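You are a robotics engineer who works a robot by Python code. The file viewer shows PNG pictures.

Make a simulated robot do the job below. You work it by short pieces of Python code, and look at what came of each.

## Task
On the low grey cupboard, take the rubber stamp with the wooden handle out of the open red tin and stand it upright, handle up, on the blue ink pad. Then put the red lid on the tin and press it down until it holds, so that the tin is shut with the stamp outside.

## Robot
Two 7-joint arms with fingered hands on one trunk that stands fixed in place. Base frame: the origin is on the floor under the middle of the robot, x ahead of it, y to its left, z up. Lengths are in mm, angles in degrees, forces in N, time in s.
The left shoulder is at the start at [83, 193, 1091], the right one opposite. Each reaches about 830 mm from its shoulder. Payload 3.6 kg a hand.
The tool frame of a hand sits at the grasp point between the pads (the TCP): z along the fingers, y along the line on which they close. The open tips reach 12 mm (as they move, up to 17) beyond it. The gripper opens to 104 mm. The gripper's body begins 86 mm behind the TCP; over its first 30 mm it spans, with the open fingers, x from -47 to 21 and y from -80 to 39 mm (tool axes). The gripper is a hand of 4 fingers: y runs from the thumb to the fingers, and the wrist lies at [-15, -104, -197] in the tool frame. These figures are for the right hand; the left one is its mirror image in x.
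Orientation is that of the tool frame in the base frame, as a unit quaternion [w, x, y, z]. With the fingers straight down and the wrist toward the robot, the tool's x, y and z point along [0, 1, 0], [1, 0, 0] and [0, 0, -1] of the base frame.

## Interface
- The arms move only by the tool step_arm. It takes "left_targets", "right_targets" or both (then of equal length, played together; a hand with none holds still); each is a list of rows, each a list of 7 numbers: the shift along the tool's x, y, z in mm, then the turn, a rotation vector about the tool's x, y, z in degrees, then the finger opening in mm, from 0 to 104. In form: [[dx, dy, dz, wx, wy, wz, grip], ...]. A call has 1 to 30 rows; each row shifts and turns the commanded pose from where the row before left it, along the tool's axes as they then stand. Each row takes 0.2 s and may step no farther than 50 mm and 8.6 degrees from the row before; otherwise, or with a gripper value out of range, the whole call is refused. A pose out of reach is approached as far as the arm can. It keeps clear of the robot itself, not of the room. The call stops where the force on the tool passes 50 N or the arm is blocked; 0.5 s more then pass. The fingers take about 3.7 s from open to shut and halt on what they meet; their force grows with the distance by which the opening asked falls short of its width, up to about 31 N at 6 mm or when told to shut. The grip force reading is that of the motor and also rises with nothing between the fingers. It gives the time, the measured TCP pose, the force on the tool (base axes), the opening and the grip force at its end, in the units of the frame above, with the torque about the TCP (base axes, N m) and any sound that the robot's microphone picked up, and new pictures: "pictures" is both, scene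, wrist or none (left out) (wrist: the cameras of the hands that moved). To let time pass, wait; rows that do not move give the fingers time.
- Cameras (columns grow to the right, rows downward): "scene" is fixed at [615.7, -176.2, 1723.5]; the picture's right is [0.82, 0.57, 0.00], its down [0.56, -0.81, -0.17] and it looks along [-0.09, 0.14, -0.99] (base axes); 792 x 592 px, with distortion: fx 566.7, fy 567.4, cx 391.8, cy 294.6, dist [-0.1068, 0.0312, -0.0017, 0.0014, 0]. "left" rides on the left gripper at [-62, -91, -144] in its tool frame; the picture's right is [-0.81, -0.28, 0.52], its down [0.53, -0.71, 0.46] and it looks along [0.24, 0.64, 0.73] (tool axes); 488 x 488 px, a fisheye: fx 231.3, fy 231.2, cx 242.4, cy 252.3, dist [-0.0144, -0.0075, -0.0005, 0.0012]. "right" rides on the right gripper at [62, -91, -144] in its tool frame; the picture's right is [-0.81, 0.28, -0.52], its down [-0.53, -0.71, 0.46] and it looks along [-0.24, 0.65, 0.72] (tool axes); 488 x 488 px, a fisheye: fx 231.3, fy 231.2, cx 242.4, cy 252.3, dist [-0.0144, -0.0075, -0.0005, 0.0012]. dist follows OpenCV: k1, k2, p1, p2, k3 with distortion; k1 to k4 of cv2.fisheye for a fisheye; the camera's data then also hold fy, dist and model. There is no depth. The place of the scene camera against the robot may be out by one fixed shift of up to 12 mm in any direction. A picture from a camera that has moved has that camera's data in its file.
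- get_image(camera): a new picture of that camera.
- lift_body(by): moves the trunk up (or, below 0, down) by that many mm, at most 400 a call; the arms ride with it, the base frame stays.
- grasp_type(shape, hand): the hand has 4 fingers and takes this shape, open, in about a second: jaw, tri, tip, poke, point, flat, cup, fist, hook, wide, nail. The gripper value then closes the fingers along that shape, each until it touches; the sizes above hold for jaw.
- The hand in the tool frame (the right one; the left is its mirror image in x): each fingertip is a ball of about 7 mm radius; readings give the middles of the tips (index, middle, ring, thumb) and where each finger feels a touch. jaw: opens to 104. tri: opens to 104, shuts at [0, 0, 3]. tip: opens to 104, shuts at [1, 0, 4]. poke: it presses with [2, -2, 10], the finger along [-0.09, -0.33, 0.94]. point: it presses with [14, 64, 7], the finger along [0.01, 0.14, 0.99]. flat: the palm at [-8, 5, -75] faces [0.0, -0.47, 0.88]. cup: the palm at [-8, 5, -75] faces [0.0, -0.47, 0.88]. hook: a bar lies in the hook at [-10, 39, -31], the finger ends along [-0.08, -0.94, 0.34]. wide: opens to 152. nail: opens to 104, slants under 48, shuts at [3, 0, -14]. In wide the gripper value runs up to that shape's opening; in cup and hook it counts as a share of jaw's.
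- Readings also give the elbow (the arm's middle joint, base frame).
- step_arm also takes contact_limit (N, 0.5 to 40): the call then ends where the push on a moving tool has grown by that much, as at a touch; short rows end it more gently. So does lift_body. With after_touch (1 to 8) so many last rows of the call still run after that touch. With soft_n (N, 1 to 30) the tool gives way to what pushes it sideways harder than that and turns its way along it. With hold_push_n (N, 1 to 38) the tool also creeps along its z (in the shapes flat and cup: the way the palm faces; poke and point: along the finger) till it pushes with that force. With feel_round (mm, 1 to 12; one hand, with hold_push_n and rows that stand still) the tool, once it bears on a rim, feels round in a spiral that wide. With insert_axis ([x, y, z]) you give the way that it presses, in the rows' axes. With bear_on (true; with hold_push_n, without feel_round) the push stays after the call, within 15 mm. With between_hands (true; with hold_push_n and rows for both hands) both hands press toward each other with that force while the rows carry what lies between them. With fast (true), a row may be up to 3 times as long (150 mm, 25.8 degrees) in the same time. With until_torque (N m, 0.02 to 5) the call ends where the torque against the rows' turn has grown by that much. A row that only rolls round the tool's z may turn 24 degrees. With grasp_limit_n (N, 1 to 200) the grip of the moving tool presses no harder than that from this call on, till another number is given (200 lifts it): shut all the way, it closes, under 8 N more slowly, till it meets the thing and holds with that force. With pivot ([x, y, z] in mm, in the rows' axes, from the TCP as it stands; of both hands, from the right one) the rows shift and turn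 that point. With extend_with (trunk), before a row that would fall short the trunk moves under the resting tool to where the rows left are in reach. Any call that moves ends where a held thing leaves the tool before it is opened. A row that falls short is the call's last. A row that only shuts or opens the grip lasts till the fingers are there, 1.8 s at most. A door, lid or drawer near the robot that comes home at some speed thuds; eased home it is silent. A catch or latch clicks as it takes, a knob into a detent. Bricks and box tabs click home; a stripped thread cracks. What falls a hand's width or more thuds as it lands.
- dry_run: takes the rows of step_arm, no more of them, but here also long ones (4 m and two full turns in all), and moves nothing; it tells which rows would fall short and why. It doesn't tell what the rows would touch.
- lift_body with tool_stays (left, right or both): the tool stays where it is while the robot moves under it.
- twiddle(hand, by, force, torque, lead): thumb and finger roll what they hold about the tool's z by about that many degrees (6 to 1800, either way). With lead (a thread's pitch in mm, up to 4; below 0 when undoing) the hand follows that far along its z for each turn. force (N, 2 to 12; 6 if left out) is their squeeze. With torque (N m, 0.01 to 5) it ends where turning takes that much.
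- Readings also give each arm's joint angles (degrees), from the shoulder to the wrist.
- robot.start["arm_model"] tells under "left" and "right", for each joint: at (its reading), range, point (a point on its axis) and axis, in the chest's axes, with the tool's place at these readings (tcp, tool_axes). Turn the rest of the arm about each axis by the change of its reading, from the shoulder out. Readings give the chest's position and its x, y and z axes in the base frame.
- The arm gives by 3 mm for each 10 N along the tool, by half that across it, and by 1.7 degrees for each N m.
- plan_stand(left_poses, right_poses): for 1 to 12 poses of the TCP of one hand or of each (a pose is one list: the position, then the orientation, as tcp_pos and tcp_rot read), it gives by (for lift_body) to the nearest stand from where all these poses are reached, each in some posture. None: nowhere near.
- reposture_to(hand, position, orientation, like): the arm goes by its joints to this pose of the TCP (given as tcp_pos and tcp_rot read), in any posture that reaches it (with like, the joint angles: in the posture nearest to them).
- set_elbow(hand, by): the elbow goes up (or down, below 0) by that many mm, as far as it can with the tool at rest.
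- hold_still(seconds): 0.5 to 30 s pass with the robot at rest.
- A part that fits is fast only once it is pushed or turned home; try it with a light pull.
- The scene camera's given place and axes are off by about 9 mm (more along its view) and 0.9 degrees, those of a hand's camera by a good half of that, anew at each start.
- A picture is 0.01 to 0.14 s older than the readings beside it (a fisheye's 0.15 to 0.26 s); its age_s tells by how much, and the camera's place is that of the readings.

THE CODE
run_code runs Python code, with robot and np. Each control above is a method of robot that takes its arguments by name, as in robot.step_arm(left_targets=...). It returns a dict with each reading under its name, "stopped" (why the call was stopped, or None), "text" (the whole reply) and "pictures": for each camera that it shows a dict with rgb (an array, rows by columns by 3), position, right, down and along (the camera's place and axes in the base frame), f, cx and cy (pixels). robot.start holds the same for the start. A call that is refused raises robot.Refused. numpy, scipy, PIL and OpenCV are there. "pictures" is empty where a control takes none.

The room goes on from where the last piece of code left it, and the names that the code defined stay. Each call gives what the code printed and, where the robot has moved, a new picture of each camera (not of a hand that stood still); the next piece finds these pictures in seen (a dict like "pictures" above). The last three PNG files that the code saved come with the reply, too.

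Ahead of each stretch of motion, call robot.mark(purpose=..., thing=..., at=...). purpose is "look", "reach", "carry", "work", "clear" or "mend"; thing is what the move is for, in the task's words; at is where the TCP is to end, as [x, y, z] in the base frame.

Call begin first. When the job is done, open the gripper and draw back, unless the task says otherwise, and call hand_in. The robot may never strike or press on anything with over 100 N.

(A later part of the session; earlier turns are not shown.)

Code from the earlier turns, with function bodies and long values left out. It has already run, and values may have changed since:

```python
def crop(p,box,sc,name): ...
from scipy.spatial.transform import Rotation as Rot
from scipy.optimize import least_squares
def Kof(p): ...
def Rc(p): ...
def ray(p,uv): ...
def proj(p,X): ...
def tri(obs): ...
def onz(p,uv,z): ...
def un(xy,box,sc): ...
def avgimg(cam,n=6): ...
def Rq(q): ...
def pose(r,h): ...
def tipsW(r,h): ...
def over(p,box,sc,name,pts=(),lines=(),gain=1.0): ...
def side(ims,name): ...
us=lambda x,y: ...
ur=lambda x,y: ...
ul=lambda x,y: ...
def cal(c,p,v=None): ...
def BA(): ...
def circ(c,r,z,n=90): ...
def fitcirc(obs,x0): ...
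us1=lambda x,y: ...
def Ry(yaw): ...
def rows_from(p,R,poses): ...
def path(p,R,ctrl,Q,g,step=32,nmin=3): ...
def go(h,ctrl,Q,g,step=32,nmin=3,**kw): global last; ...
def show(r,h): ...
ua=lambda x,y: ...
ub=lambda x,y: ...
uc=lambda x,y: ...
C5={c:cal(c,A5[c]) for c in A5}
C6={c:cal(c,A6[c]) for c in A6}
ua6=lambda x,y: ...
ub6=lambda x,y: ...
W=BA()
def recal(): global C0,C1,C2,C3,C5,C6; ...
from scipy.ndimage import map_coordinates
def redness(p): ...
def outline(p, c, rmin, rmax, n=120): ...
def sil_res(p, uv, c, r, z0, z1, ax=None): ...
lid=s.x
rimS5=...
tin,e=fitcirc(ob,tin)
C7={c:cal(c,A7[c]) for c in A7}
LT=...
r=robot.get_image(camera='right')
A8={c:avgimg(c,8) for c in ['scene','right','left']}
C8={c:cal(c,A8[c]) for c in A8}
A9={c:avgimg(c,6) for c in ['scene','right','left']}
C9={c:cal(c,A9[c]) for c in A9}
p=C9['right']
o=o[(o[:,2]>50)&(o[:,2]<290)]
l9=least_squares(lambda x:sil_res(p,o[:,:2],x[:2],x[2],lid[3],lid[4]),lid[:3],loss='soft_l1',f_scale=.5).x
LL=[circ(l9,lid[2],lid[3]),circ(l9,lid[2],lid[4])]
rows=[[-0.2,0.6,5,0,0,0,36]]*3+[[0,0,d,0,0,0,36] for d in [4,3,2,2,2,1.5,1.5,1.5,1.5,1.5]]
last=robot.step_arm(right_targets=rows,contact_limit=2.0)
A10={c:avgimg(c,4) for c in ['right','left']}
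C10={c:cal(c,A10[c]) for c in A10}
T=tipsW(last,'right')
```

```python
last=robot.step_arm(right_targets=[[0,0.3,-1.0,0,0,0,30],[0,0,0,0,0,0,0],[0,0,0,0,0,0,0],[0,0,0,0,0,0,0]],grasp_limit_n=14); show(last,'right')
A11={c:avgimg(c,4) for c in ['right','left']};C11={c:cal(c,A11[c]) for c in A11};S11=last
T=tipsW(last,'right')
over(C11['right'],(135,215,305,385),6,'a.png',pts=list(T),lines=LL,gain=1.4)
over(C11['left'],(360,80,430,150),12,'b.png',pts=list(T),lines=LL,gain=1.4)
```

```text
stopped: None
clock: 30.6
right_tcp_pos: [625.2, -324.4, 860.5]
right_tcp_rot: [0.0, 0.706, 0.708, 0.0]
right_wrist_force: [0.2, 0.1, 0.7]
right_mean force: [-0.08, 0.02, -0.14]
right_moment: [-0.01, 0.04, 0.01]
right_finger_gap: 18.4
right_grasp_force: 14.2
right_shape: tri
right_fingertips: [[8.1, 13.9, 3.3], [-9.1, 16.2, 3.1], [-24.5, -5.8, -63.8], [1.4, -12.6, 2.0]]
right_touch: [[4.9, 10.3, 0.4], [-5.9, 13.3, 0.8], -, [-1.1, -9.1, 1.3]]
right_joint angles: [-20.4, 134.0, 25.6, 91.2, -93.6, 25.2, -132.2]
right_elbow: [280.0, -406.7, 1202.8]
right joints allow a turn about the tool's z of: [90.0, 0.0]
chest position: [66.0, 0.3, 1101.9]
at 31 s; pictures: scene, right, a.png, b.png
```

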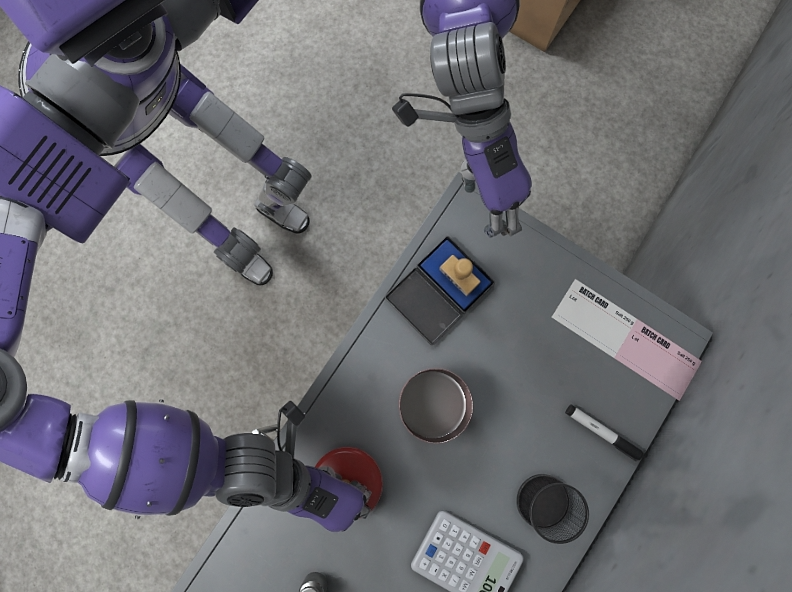

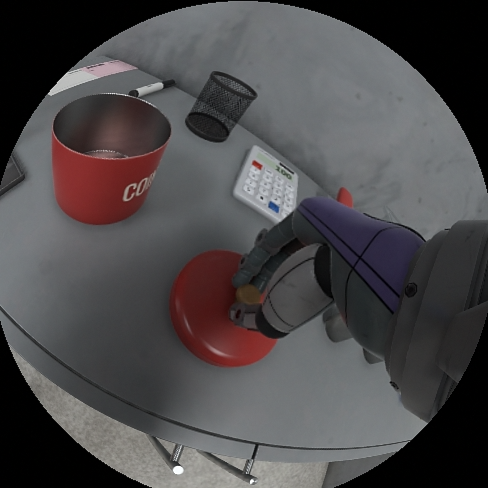

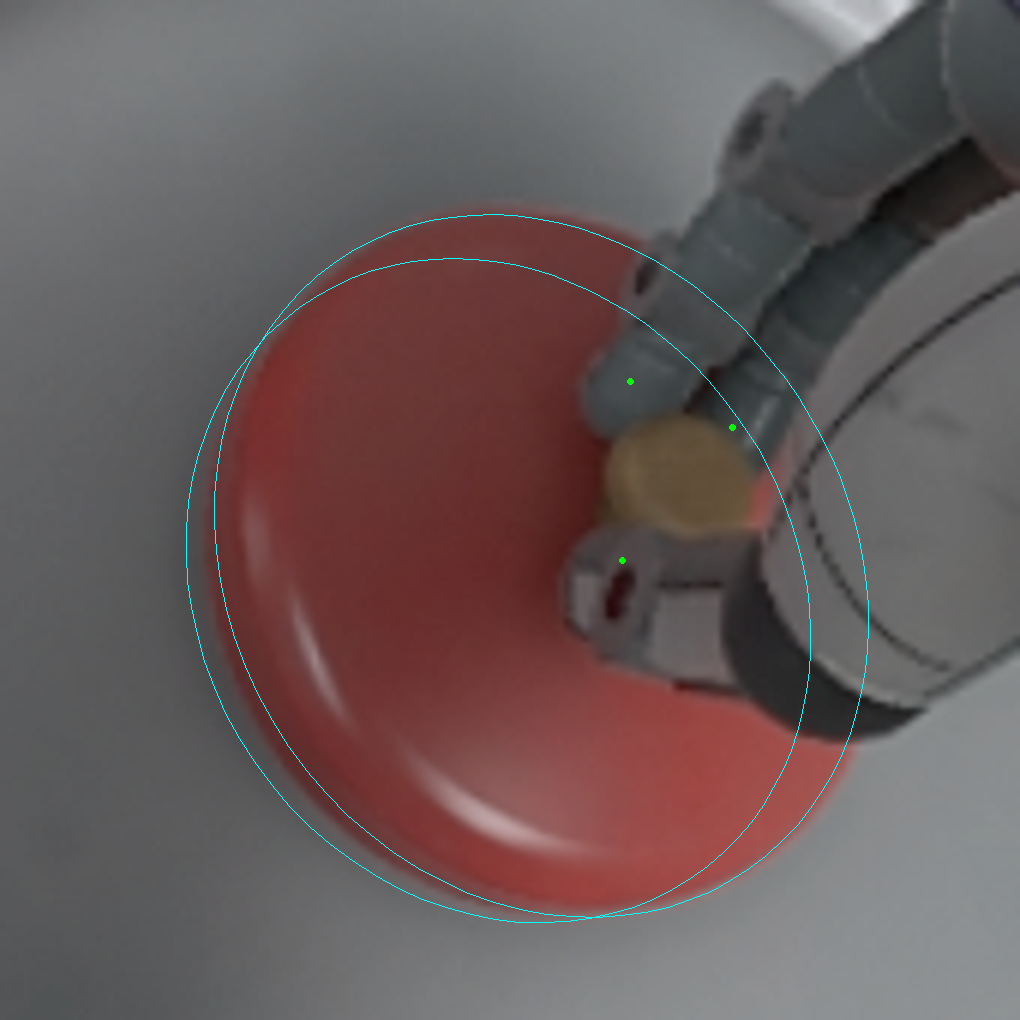

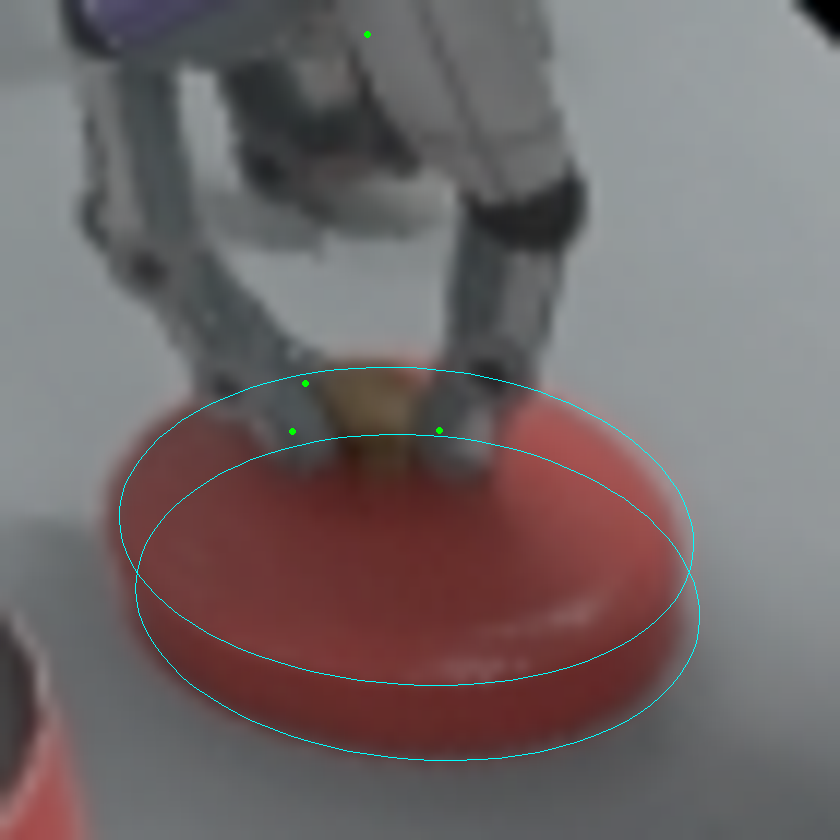

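```python
p,R=pose(last,'right')
ctrl=[[p[0],p[1],930],[p[0],p[1],985],[670,-150,995],[670,-150,953]]
robot.mark(purpose='carry',thing='red lid onto the tin',at=[670,-150,935])
go('right',ctrl,Ry(0),0,step=22); show(last,'right')
A12={c:avgimg(c,6) for c in ['scene','right','left']};C12={c:cal(c,A12[c]) for c in A12};S12=last
T=tipsW(last,'right')
over(C12['right'],(115,215,305,385),6,'a.png',pts=list(T),lines=LT,gain=1.4)
over(C12['left'],(290,90,385,205),9,'b.png',pts=list(T),lines=LT,gain=1.4)
over(C12['scene'],(385,355,490,455),9,'c.png',lines=LT[:1],gain=1.4)
```

```text
stopped: None
clock: 34.5
right_tcp_pos: [669.2, -150.4, 951.7]
right_tcp_rot: [0.0, 0.706, 0.708, 0.0]
right_wrist_force: [-0.4, 0.2, 0.7]
right_moment: [0.0, 0.03, -0.01]
right_finger_gap: 16.4
right_grasp_force: 13.6
right_shape: tri
right_fingertips: [[8.1, 13.9, 3.3], [-9.6, 15.0, 4.3], [-24.6, -4.7, -65.2], [0.1, -12.5, 2.0]]
right_touch: [[6.2, 10.6, 3.1], [-8.1, 12.1, 1.9], -, [-1.1, -7.4, 1.6]]
right_joint angles: [-32.4, 147.0, 62.0, 83.7, -98.5, 54.5, -123.9]
right_elbow: [342.9, -342.9, 1193.2]
right joints allow a turn about the tool's z of: [10.0, -30.0]
chest position: [66.0, 0.3, 1102.2]
at 34 s; pictures: scene, right, a.png, b.png, c.png
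```

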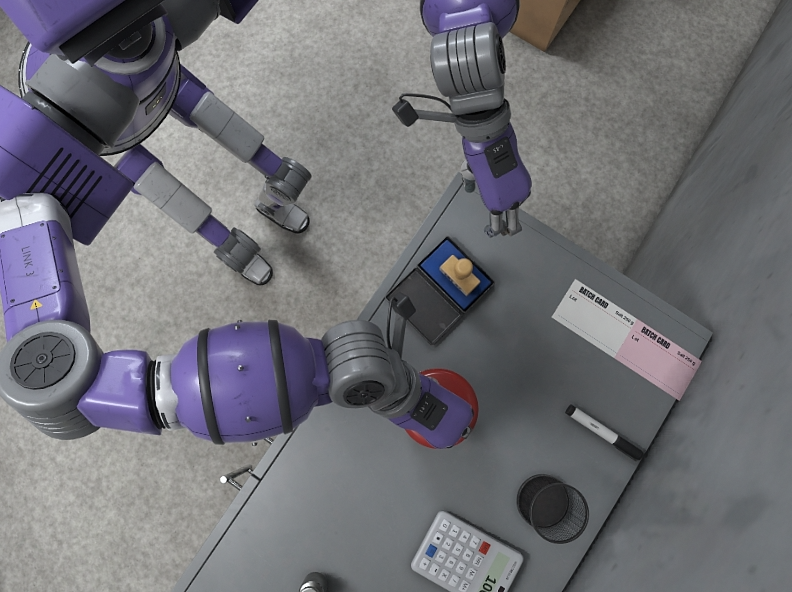

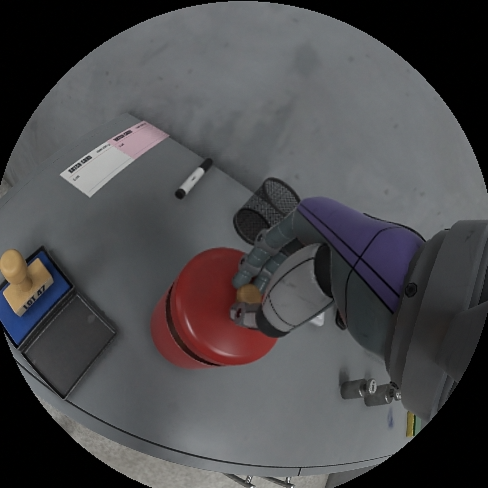

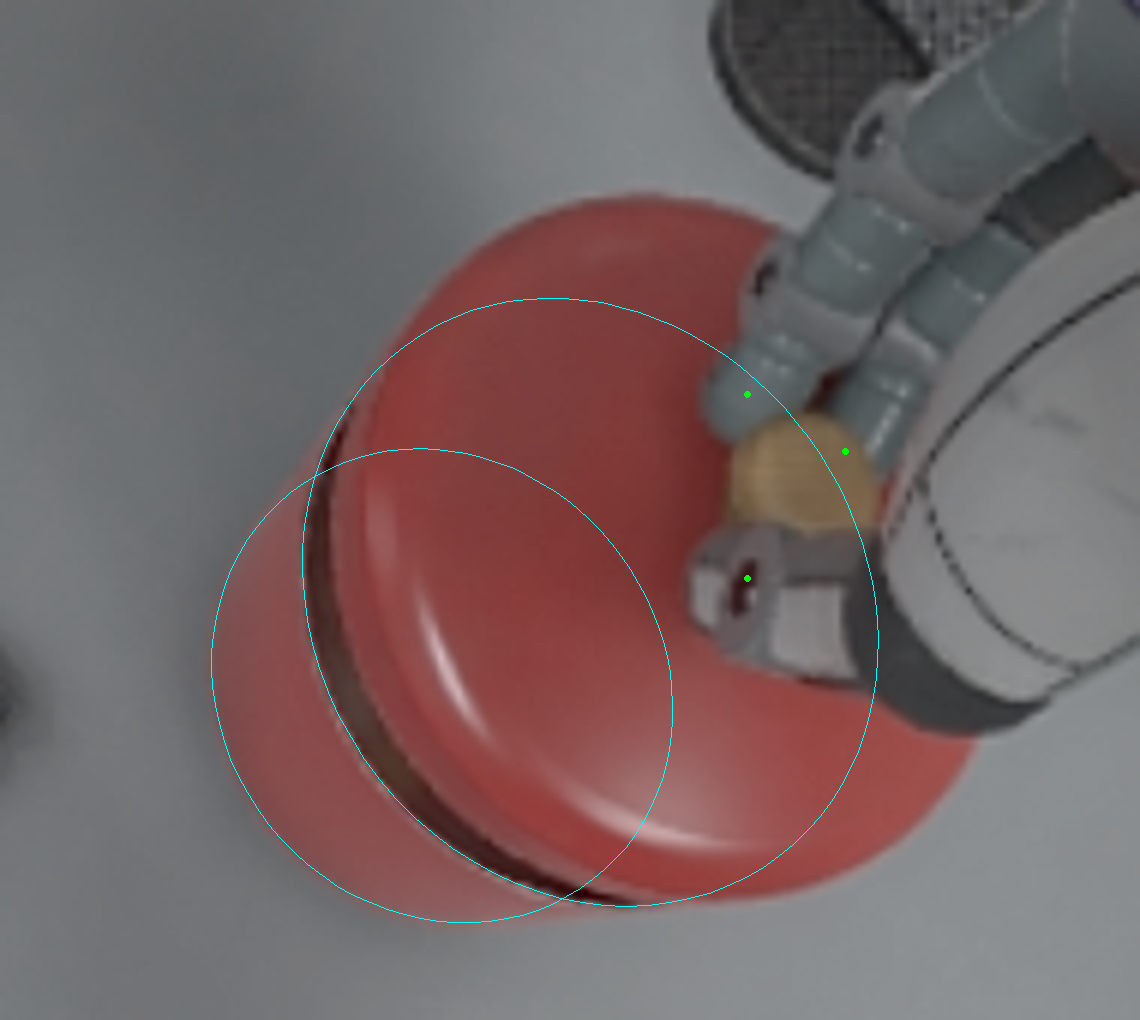

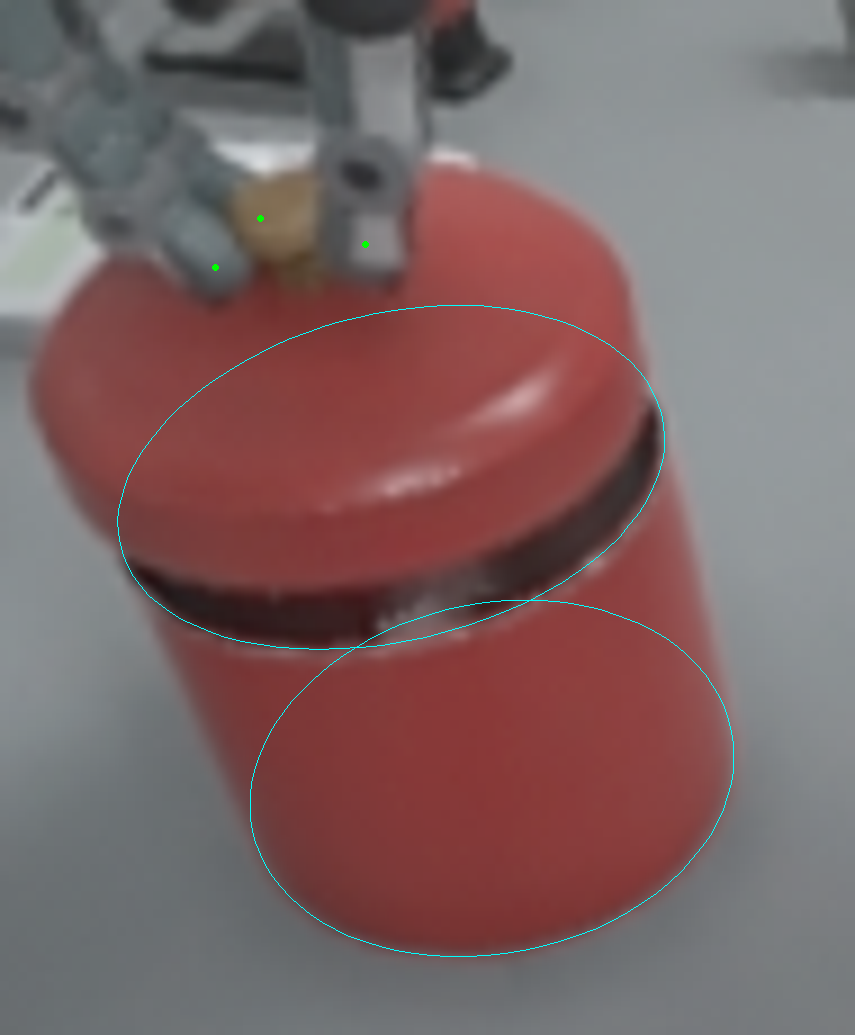

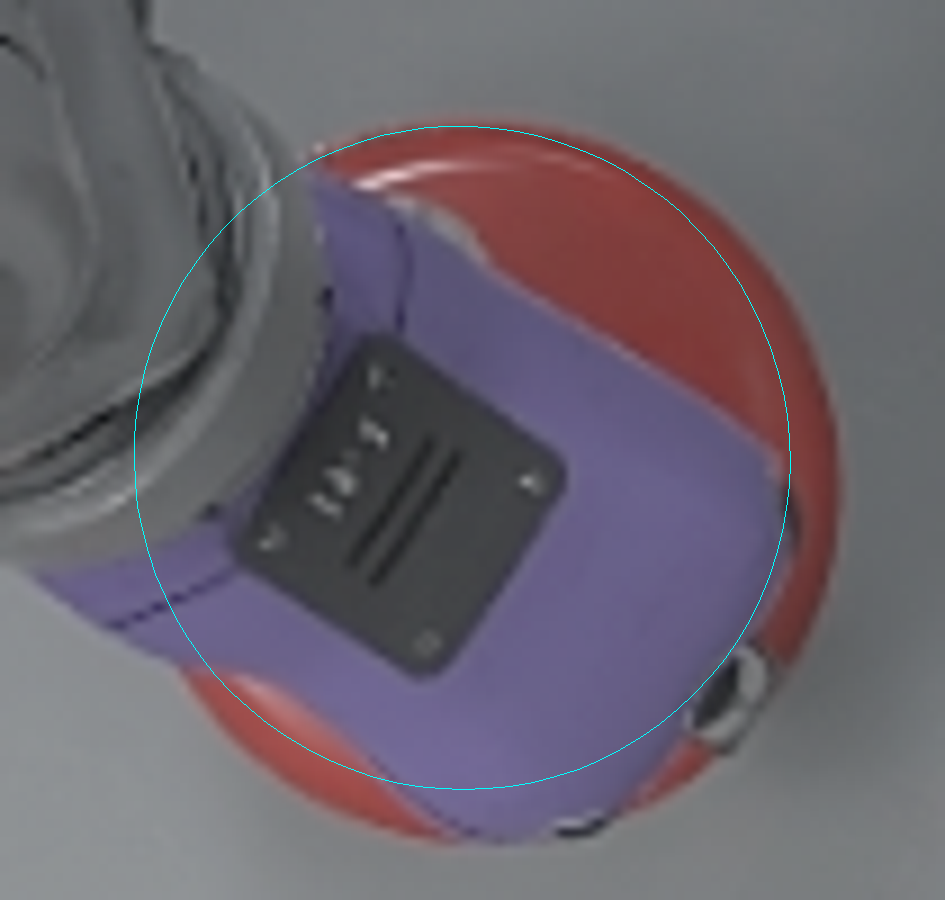

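```python
def axm(a,b): return Rot.from_rotvec(np.radians([a,b,0])).as_matrix()
H=lid[4]-lid[3]
def lidcirc(x,h,r=None):
    return np.array(x[:3])+circ([0,0],r or lid[2],h,180)@axm(x[3],x[4]).T
from scipy.spatial import ConvexHull
def edges(p,x,ranges,w=3.0):
    uv=np.r_[proj(p,lidcirc(x,0)),proj(p,lidcirc(x,H))]; h=uv[ConvexHull(uv).vertices]; c=h.mean(0); Rr=redness(p); R1=p['rgb'][...,0].astype(float); out=[]
    for i in range(len(h)):
        t=h[(i+1)%len(h)]-h[i-1]; n=np.array([t[1],-t[0]]); n/=np.linalg.norm(n); n*=np.sign(n@(h[i]-c))
        a=np.degrees(np.arctan2(*(h[i]-c)[::-1]))%360
        for a0,a1,kind in ranges:
            if a0<=a<=a1:
                s=np.arange(-w,w,.1); q=h[i]+s[:,None]*n; v=map_coordinates(Rr if kind=='g' else R1,[q[:,1],q[:,0]],order=3)
                g=np.clip(-np.gradient(v),0,None); g=np.where(g>.5*g.max(),g,0); out.append(h[i]+n*(g@s)/g.sum())
    return np.array(out)
RG={'right':[(20,75,'g'),(100,190,'d'),(215,280,'g')],'left':[(150,200,'g'),(305,355,'g'),(25,125,'d')],'scene':[(245,360,'g'),(0,28,'g'),(102,145,'g')]}
x=np.array([671.5,-150.5,911,0,0.])
for it in range(3):
    E={c:edges(C12[c],x,RG[c],3.5 if it==0 else 2.2) for c in RG}
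    s=least_squares(lambda x:np.concatenate([sil_res(C12[c],E[c],x[:2],lid[2],x[2],x[2]+H,axm(x[3],x[4])) for c in E]),x,loss='soft_l1',f_scale=.4); x=s.x; print(x,np.median(abs(s.fun)))
for c in E: print(c,least_squares(lambda y:sil_res(C12[c],E[c],y[:2],y[2],x[2],x[2]+H,axm(x[3],x[4])),[*x[:2],54.6],loss='soft_l1',f_scale=.4).x)
rimL8=[un(u,(290,90),9) for u in [(117,535),(150,437),(222,374),(305,337),(460,307),(590,333),(664,440),(645,505),(595,566),(480,625),(382,652),(280,654),(180,632),(124,570)]]
rimR12=[un(u,(115,215),6) for u in [(311,470),(300,560),(310,650),(345,740),(400,812),(470,868),(540,896)]]
ob=[(C5['scene'],rimS5),(C8['left'],rimL8),(C12['right'],rimR12)]
t2,e=fitcirc(ob,tin);print('tin',t2,e)
for p,uv in ob:
    X=onz(p,uv,t2[2])[:,:2]; print(least_squares(lambda x:np.linalg.norm(X-x[:2],axis=1)-t2[3],[669,-150]).x)
LL=[lidcirc(x,0),lidcirc(x,H),lidcirc(x,42,9.5)]
over(C12['right'],(115,215,305,385),6,'a.png',lines=LL,gain=1.4)
over(C12['left'],(290,90,385,205),9,'b.png',lines=LL,gain=1.4)
print(robot.dry_run(right_targets=[[0,0,10,0,0,0,0]]*4)['text'])
```

```text
[ 673.07 -152.17  914.58   -0.16   -2.33] 0.16845805546924453
[ 673.31 -152.28  915.32   -0.38   -3.77] 0.22201245833366556
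[ 673.35 -152.29  915.48   -0.36   -4.13] 0.23263389766186648
right [ 672.95 -152.2    54.4 ]
left [ 673.86 -152.01   54.53]
scene [ 673.08 -152.41   54.74]
tin [ 669.55 -149.67  900.77   52.65] 0.5826808202870847
[ 669.13 -150.  ]
[ 670.06 -149.14]
[ 669.43 -149.98]
every row is in reach
right fingertips at the last pose, as now bent (base frame): [[684.0, -142.0, 908.0], [685.0, -159.0, 907.0], [666.0, -175.0, 976.0], [658.0, -150.0, 909.0]]
at 34 s; pictures: scene, a.png, b.png
```

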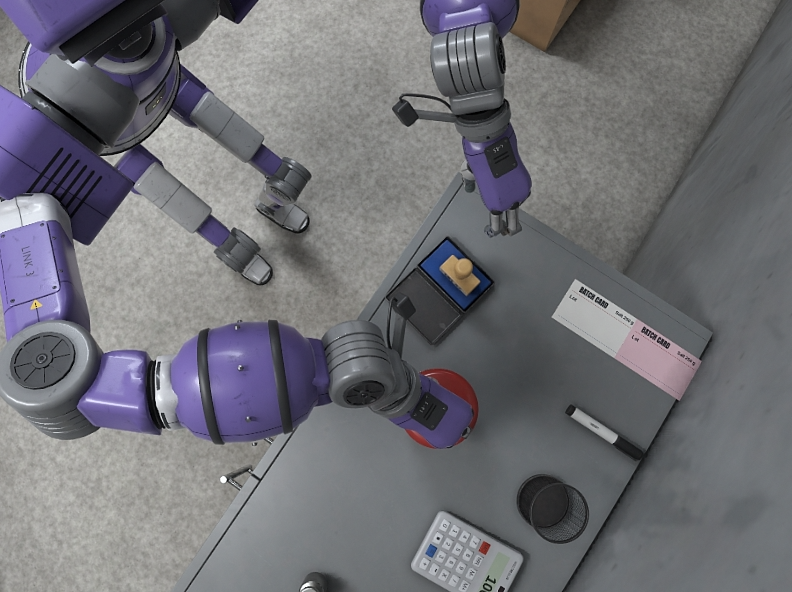

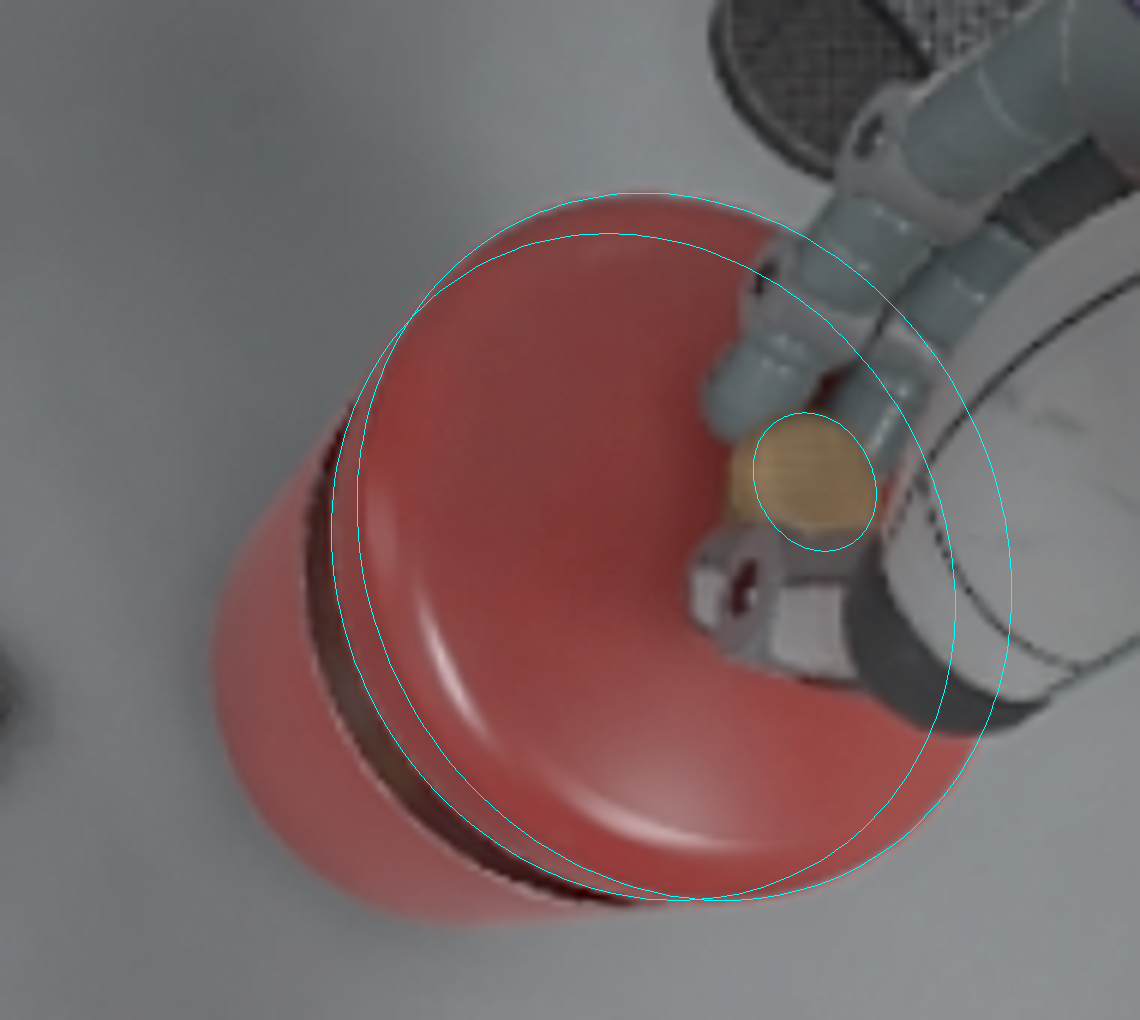

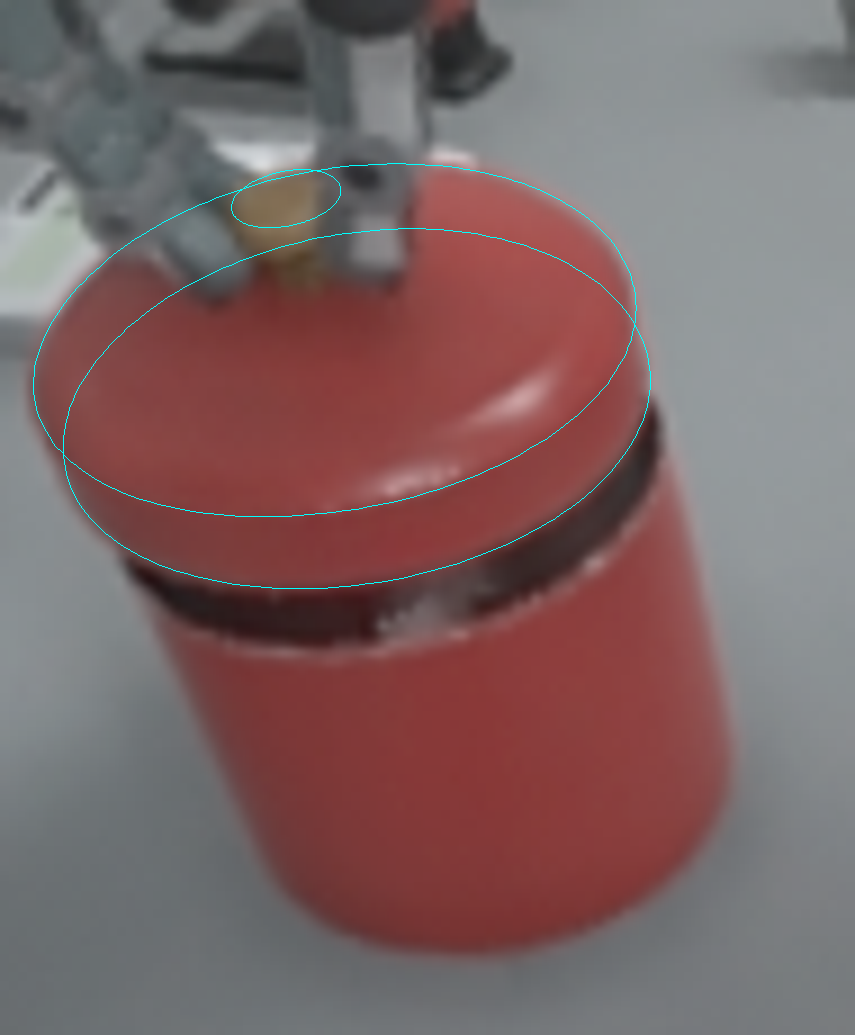

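```python
p,R=pose(last,'right')
D=axm(x[3],x[4]).T
tgt=np.array([669.6,-149.8,905.5])
p2=tgt+D@(p-x[:3]); R2=D@R; print(p2)
d=robot.dry_run(right_targets=rows_from(p,R,[(p2,R2,0),(p2-[0,0,12],R2,0),(p2-[0,0,35],R2,0)]));print(d['text'])
if 'every row is in reach' in d['text']:
    go('right',[p2],R2,0,step=5,nmin=4); show(last,'right')
    A13={c:avgimg(c,6) for c in ['scene','right','left']};C13={c:cal(c,A13[c]) for c in A13};S13=last
    p3,R3=pose(last,'right'); x12=x.copy()
    x=np.r_[p3+R3@R.T@(x12[:3]-p),np.degrees(Rot.from_matrix(R3@R.T@axm(*x12[3:])).as_rotvec())[:2]]; print('pred',x)
    LL=[lidcirc(x,0),lidcirc(x,H),lidcirc(x,42,9.5)]
    over(C13['right'],(115,215,305,385),6,'a.png',lines=LL,gain=1.4)
    side([over(C13['left'],(290,100,385,205),8,None,lines=LL,gain=1.4),over(C13['left'],(290,100,385,205),8,None,gain=1.4)],'b.png')
    Es=edges(C13['scene'],x,RG['scene'],2.5)
    print('scene',least_squares(lambda y:sil_res(C13['scene'],Es,y[:2],y[2],x[2],x[2]+H,axm(x[3],x[4])),[*x[:2],54.6],loss='soft_l1',f_scale=.4).x)
```

```text
[ 668.07 -148.14  941.94]
every row is in reach
right fingertips at the last pose, as now bent (base frame): [[683.0, -140.0, 903.0], [683.0, -157.0, 901.0], [669.0, -173.0, 972.0], [657.0, -147.0, 905.0]]
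stopped: None
clock: 35.7
right_tcp_pos: [668.5, -148.3, 940.7]
right_tcp_rot: [-0.03, 0.708, 0.706, -0.021]
right_wrist_force: [0.4, 0.3, -0.3]
right_moment: [0.01, -0.02, 0.01]
right_finger_gap: 16.4
right_grasp_force: 14.4
right_shape: tri
right_fingertips: [[8.1, 13.9, 3.3], [-9.6, 15.0, 4.3], [-24.6, -4.7, -65.2], [0.1, -12.5, 2.0]]
right_touch: [[6.0, 10.8, 2.9], [-7.5, 12.4, 2.3], -, [-0.6, -6.8, 0.7]]
right_joint angles: [-40.3, 146.4, 73.5, 79.6, -99.9, 62.4, -129.1]
right_elbow: [349.3, -342.1, 1162.2]
right joints allow a turn about the tool's z of: [0.0, -20.0]
chest position: [66.2, 0.1, 1101.4]
pred [ 670.02 -149.75  904.25    0.36    0.01]
code25:15: RuntimeWarning: invalid value encountered in divide
  g=np.clip(-np.gradient(v),0,None); g=np.where(g>.5*g.max(),g,0); out.append(h[i]+n*(g@s)/g.sum())
Traceback (most recent call last):
  File "code26", line 16, in <module>
    print('scene',least_squares(lambda y:sil_res(C13['scene'],Es,y[:2],y[2],x[2],x[2]+H,axm(x[3],x[4])),[*x[:2],54.6],loss='soft_l1',f_scale=.4).x)
                  ~~~~~~~~~~~~~^^^^^^^^^^^^^^^^^^^^^^^^^^^^^^^^^^^^^^^^^^^^^^^^^^^^^^^^^^^^^^^^^^^^^^^^^^^^^^^^^^^^^^^^^^^^^^^^^^^^^^^^^^^^^^^^^
ValueError: Residuals are not finite in the initial point.
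at 36 s; pictures: scene, right, a.png, b.png
```

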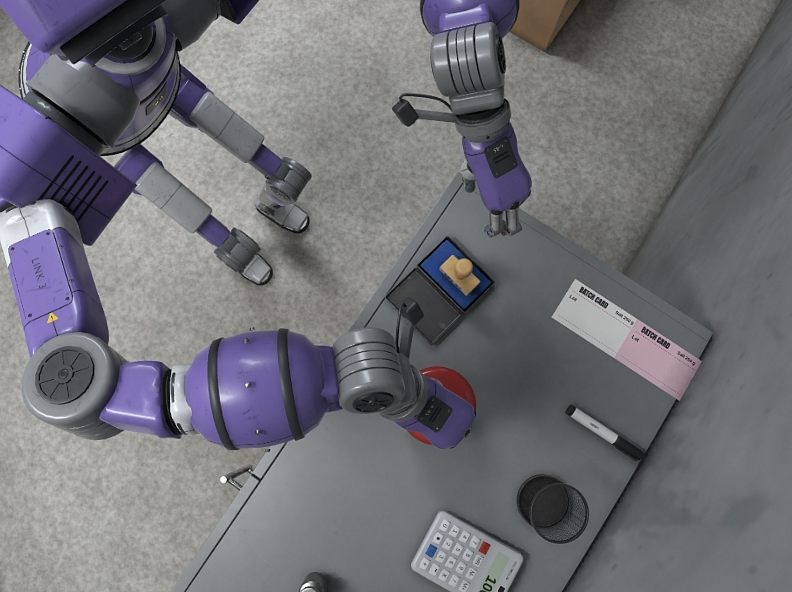

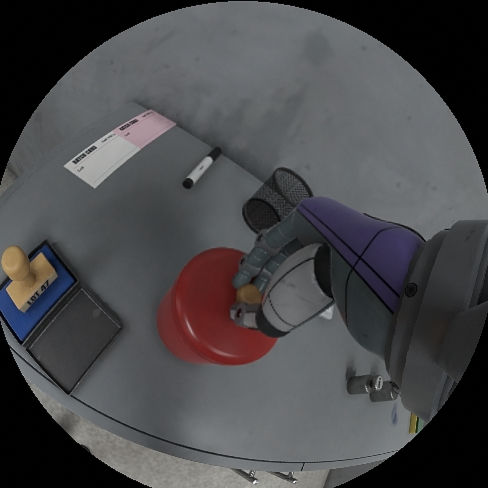

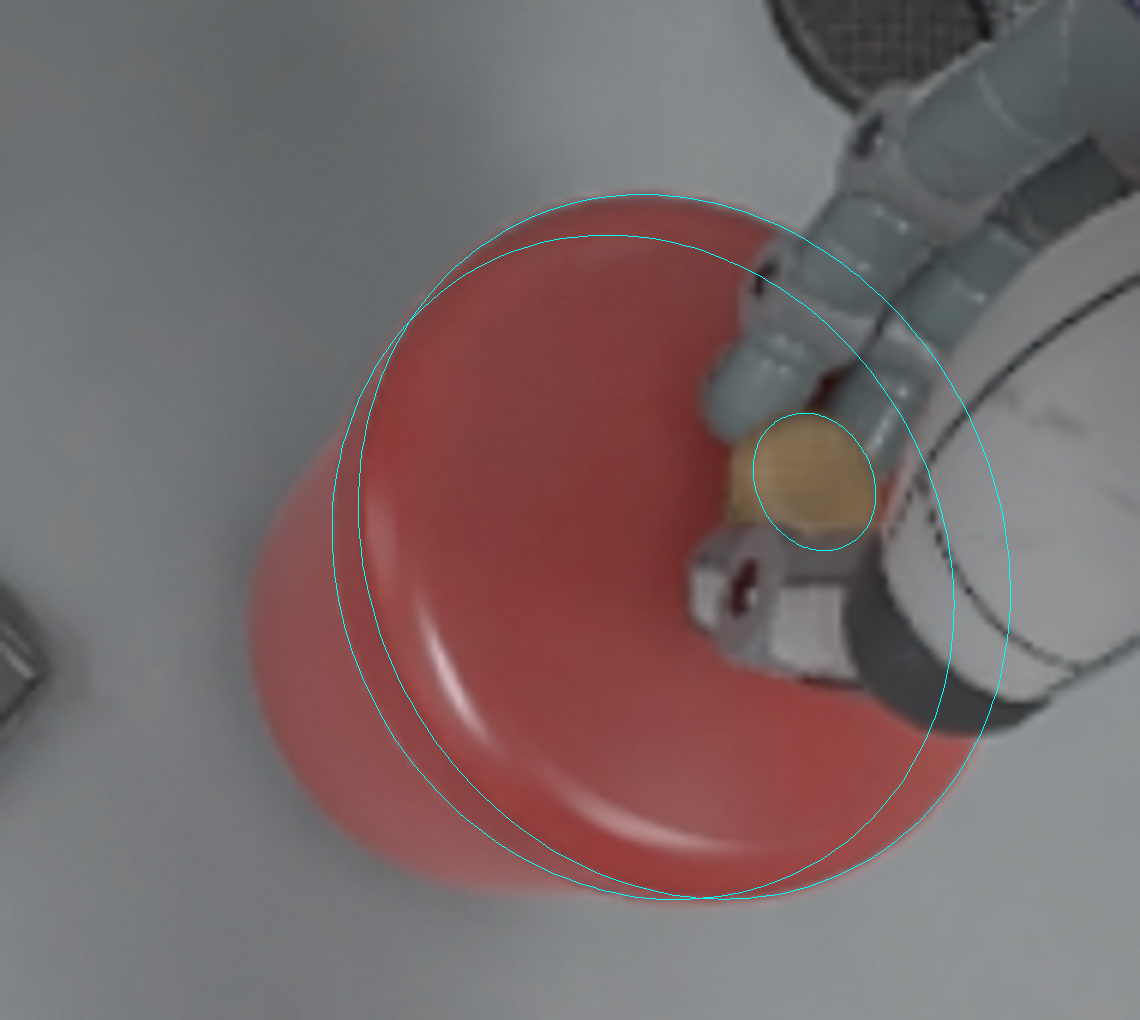

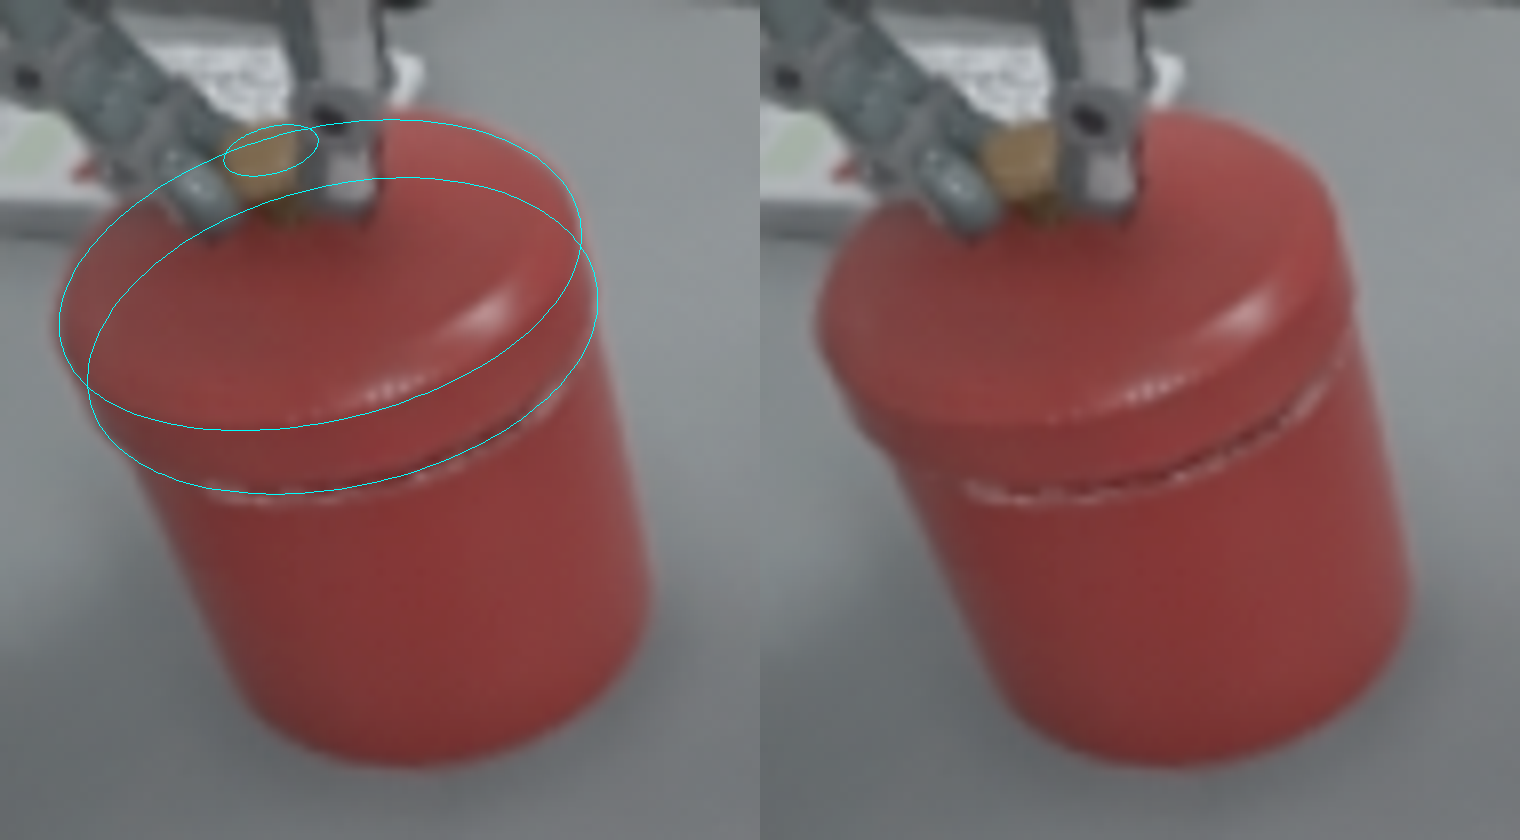

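```python
def scenefit(C,x):
    Es=edges(C['scene'],x,[(250,360,'g'),(0,12,'g'),(105,140,'g')],2.5); Es=Es[np.isfinite(Es).all(1)]
    s=least_squares(lambda y:sil_res(C['scene'],Es,y[:2],y[2],x[2],x[2]+H,axm(x[3],x[4])),[*x[:2],54.6],loss='soft_l1',f_scale=.3); return s.x,np.median(abs(s.fun))
print(scenefit(C13,x),'tin in scene 669.13 -150.0')
over(C13['scene'],(385,355,490,455),9,'c.png',lines=[lidcirc(x,H)],gain=1.4)
```

```text
(array([ 669.38, -149.85,   54.79]), np.float64(0.06851342516345582)) tin in scene 669.13 -150.0
at 36 s; pictures: c.png
```

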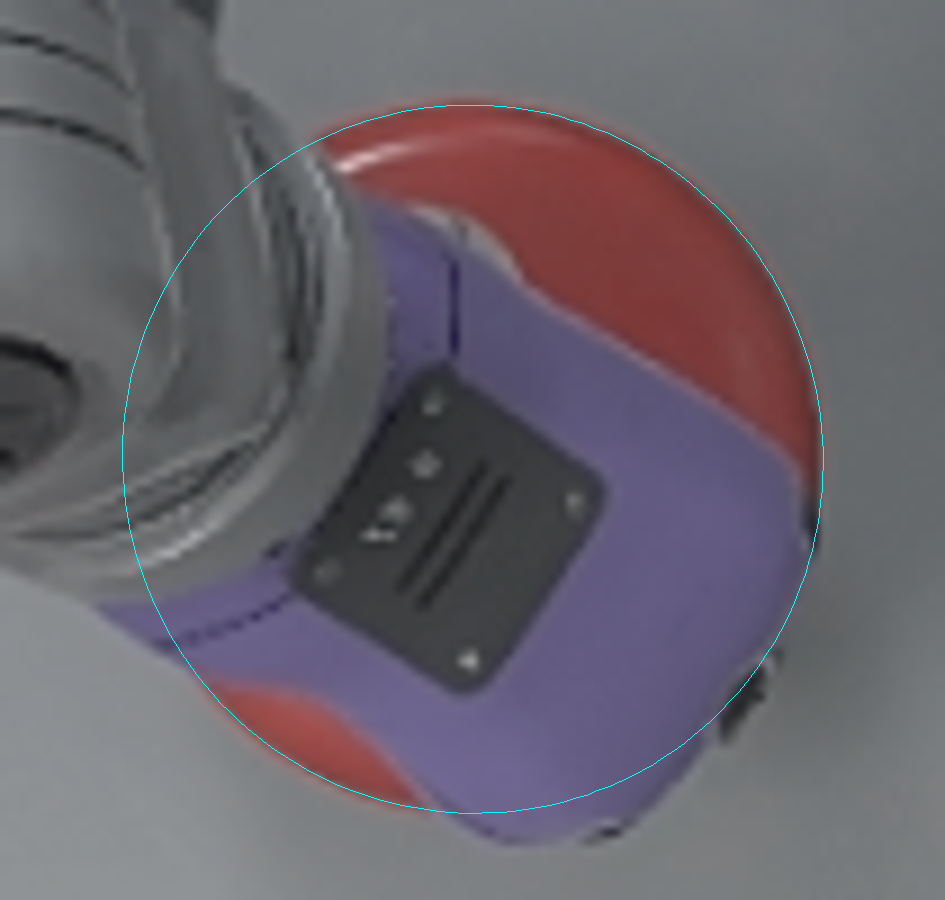

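```python
p,R=pose(last,'right'); dn=R.T@np.array([0,0,-1.])
last=robot.step_arm(right_targets=[[*map(float,dn*1.5),0,0,0,0]]*16,contact_limit=5); show(last,'right')
def look(tag):
    A={c:avgimg(c,5) for c in ['scene','right','left']};C={c:cal(c,A[c]) for c in A}; globals()['C'+tag]=C; globals()['S'+tag]=last
    p0,R0_=pose(S12,'right');p3,R3=pose(last,'right')
    x=np.r_[p3+R3@R0_.T@(x12[:3]-p0),np.degrees(Rot.from_matrix(R3@R0_.T@axm(*x12[3:])).as_rotvec())[:2]]; print('pred lid',x, scenefit(C,x))
    LL=[lidcirc(x,0),lidcirc(x,H),lidcirc(x,42,9.5),LT[1]]
    over(C['right'],(115,215,305,385),5,'a.png',lines=LL,gain=1.4)
    side([over(C['left'],(290,100,385,205),8,None,lines=LL,gain=1.4),over(C['left'],(290,100,385,205),8,None,gain=1.4)],'b.png')
look('14')
```

```text
stopped: stopped in row 15 (right hand): the force on the tool changed by as much as was asked; the commanded pose now lies on the row's line, as far along as the tool got
clock: 39.1
right_tcp_pos: [668.0, -146.5, 927.0]
right_tcp_rot: [-0.029, 0.709, 0.705, -0.023]
right_wrist_force: [0.3, 0.3, 0.7]
right_moment: [0.01, 0.02, -0.02]
right_finger_gap: 16.5
right_grasp_force: 14.2
right_shape: tri
right_fingertips: [[9.2, 12.4, 2.8], [-9.2, 14.8, 3.1], [-24.6, -4.7, -65.2], [-0.3, -13.7, 2.6]]
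right_touch: [[6.5, 11.4, 3.3], [-8.7, 12.1, 1.2], -, [-1.2, -8.1, 0.7]]
right_joint angles: [-41.2, 146.8, 72.0, 79.7, -100.7, 60.8, -128.1]
right_elbow: [354.2, -338.8, 1154.2]
right joints allow a turn about the tool's z of: [0.0, -30.0]
chest position: [66.0, 0.3, 1101.4]
stopped in row 15 (right hand): the force on the tool changed by as much as was asked; the commanded pose now lies on the row's line, as far along as the tool got
pred lid [ 669.46 -148.11  890.56    0.11    0.09] (array([ 669.27, -149.76,   54.65]), np.float64(0.07538584865608655))
at 39 s; pictures: scene, right, a.png, b.png
```

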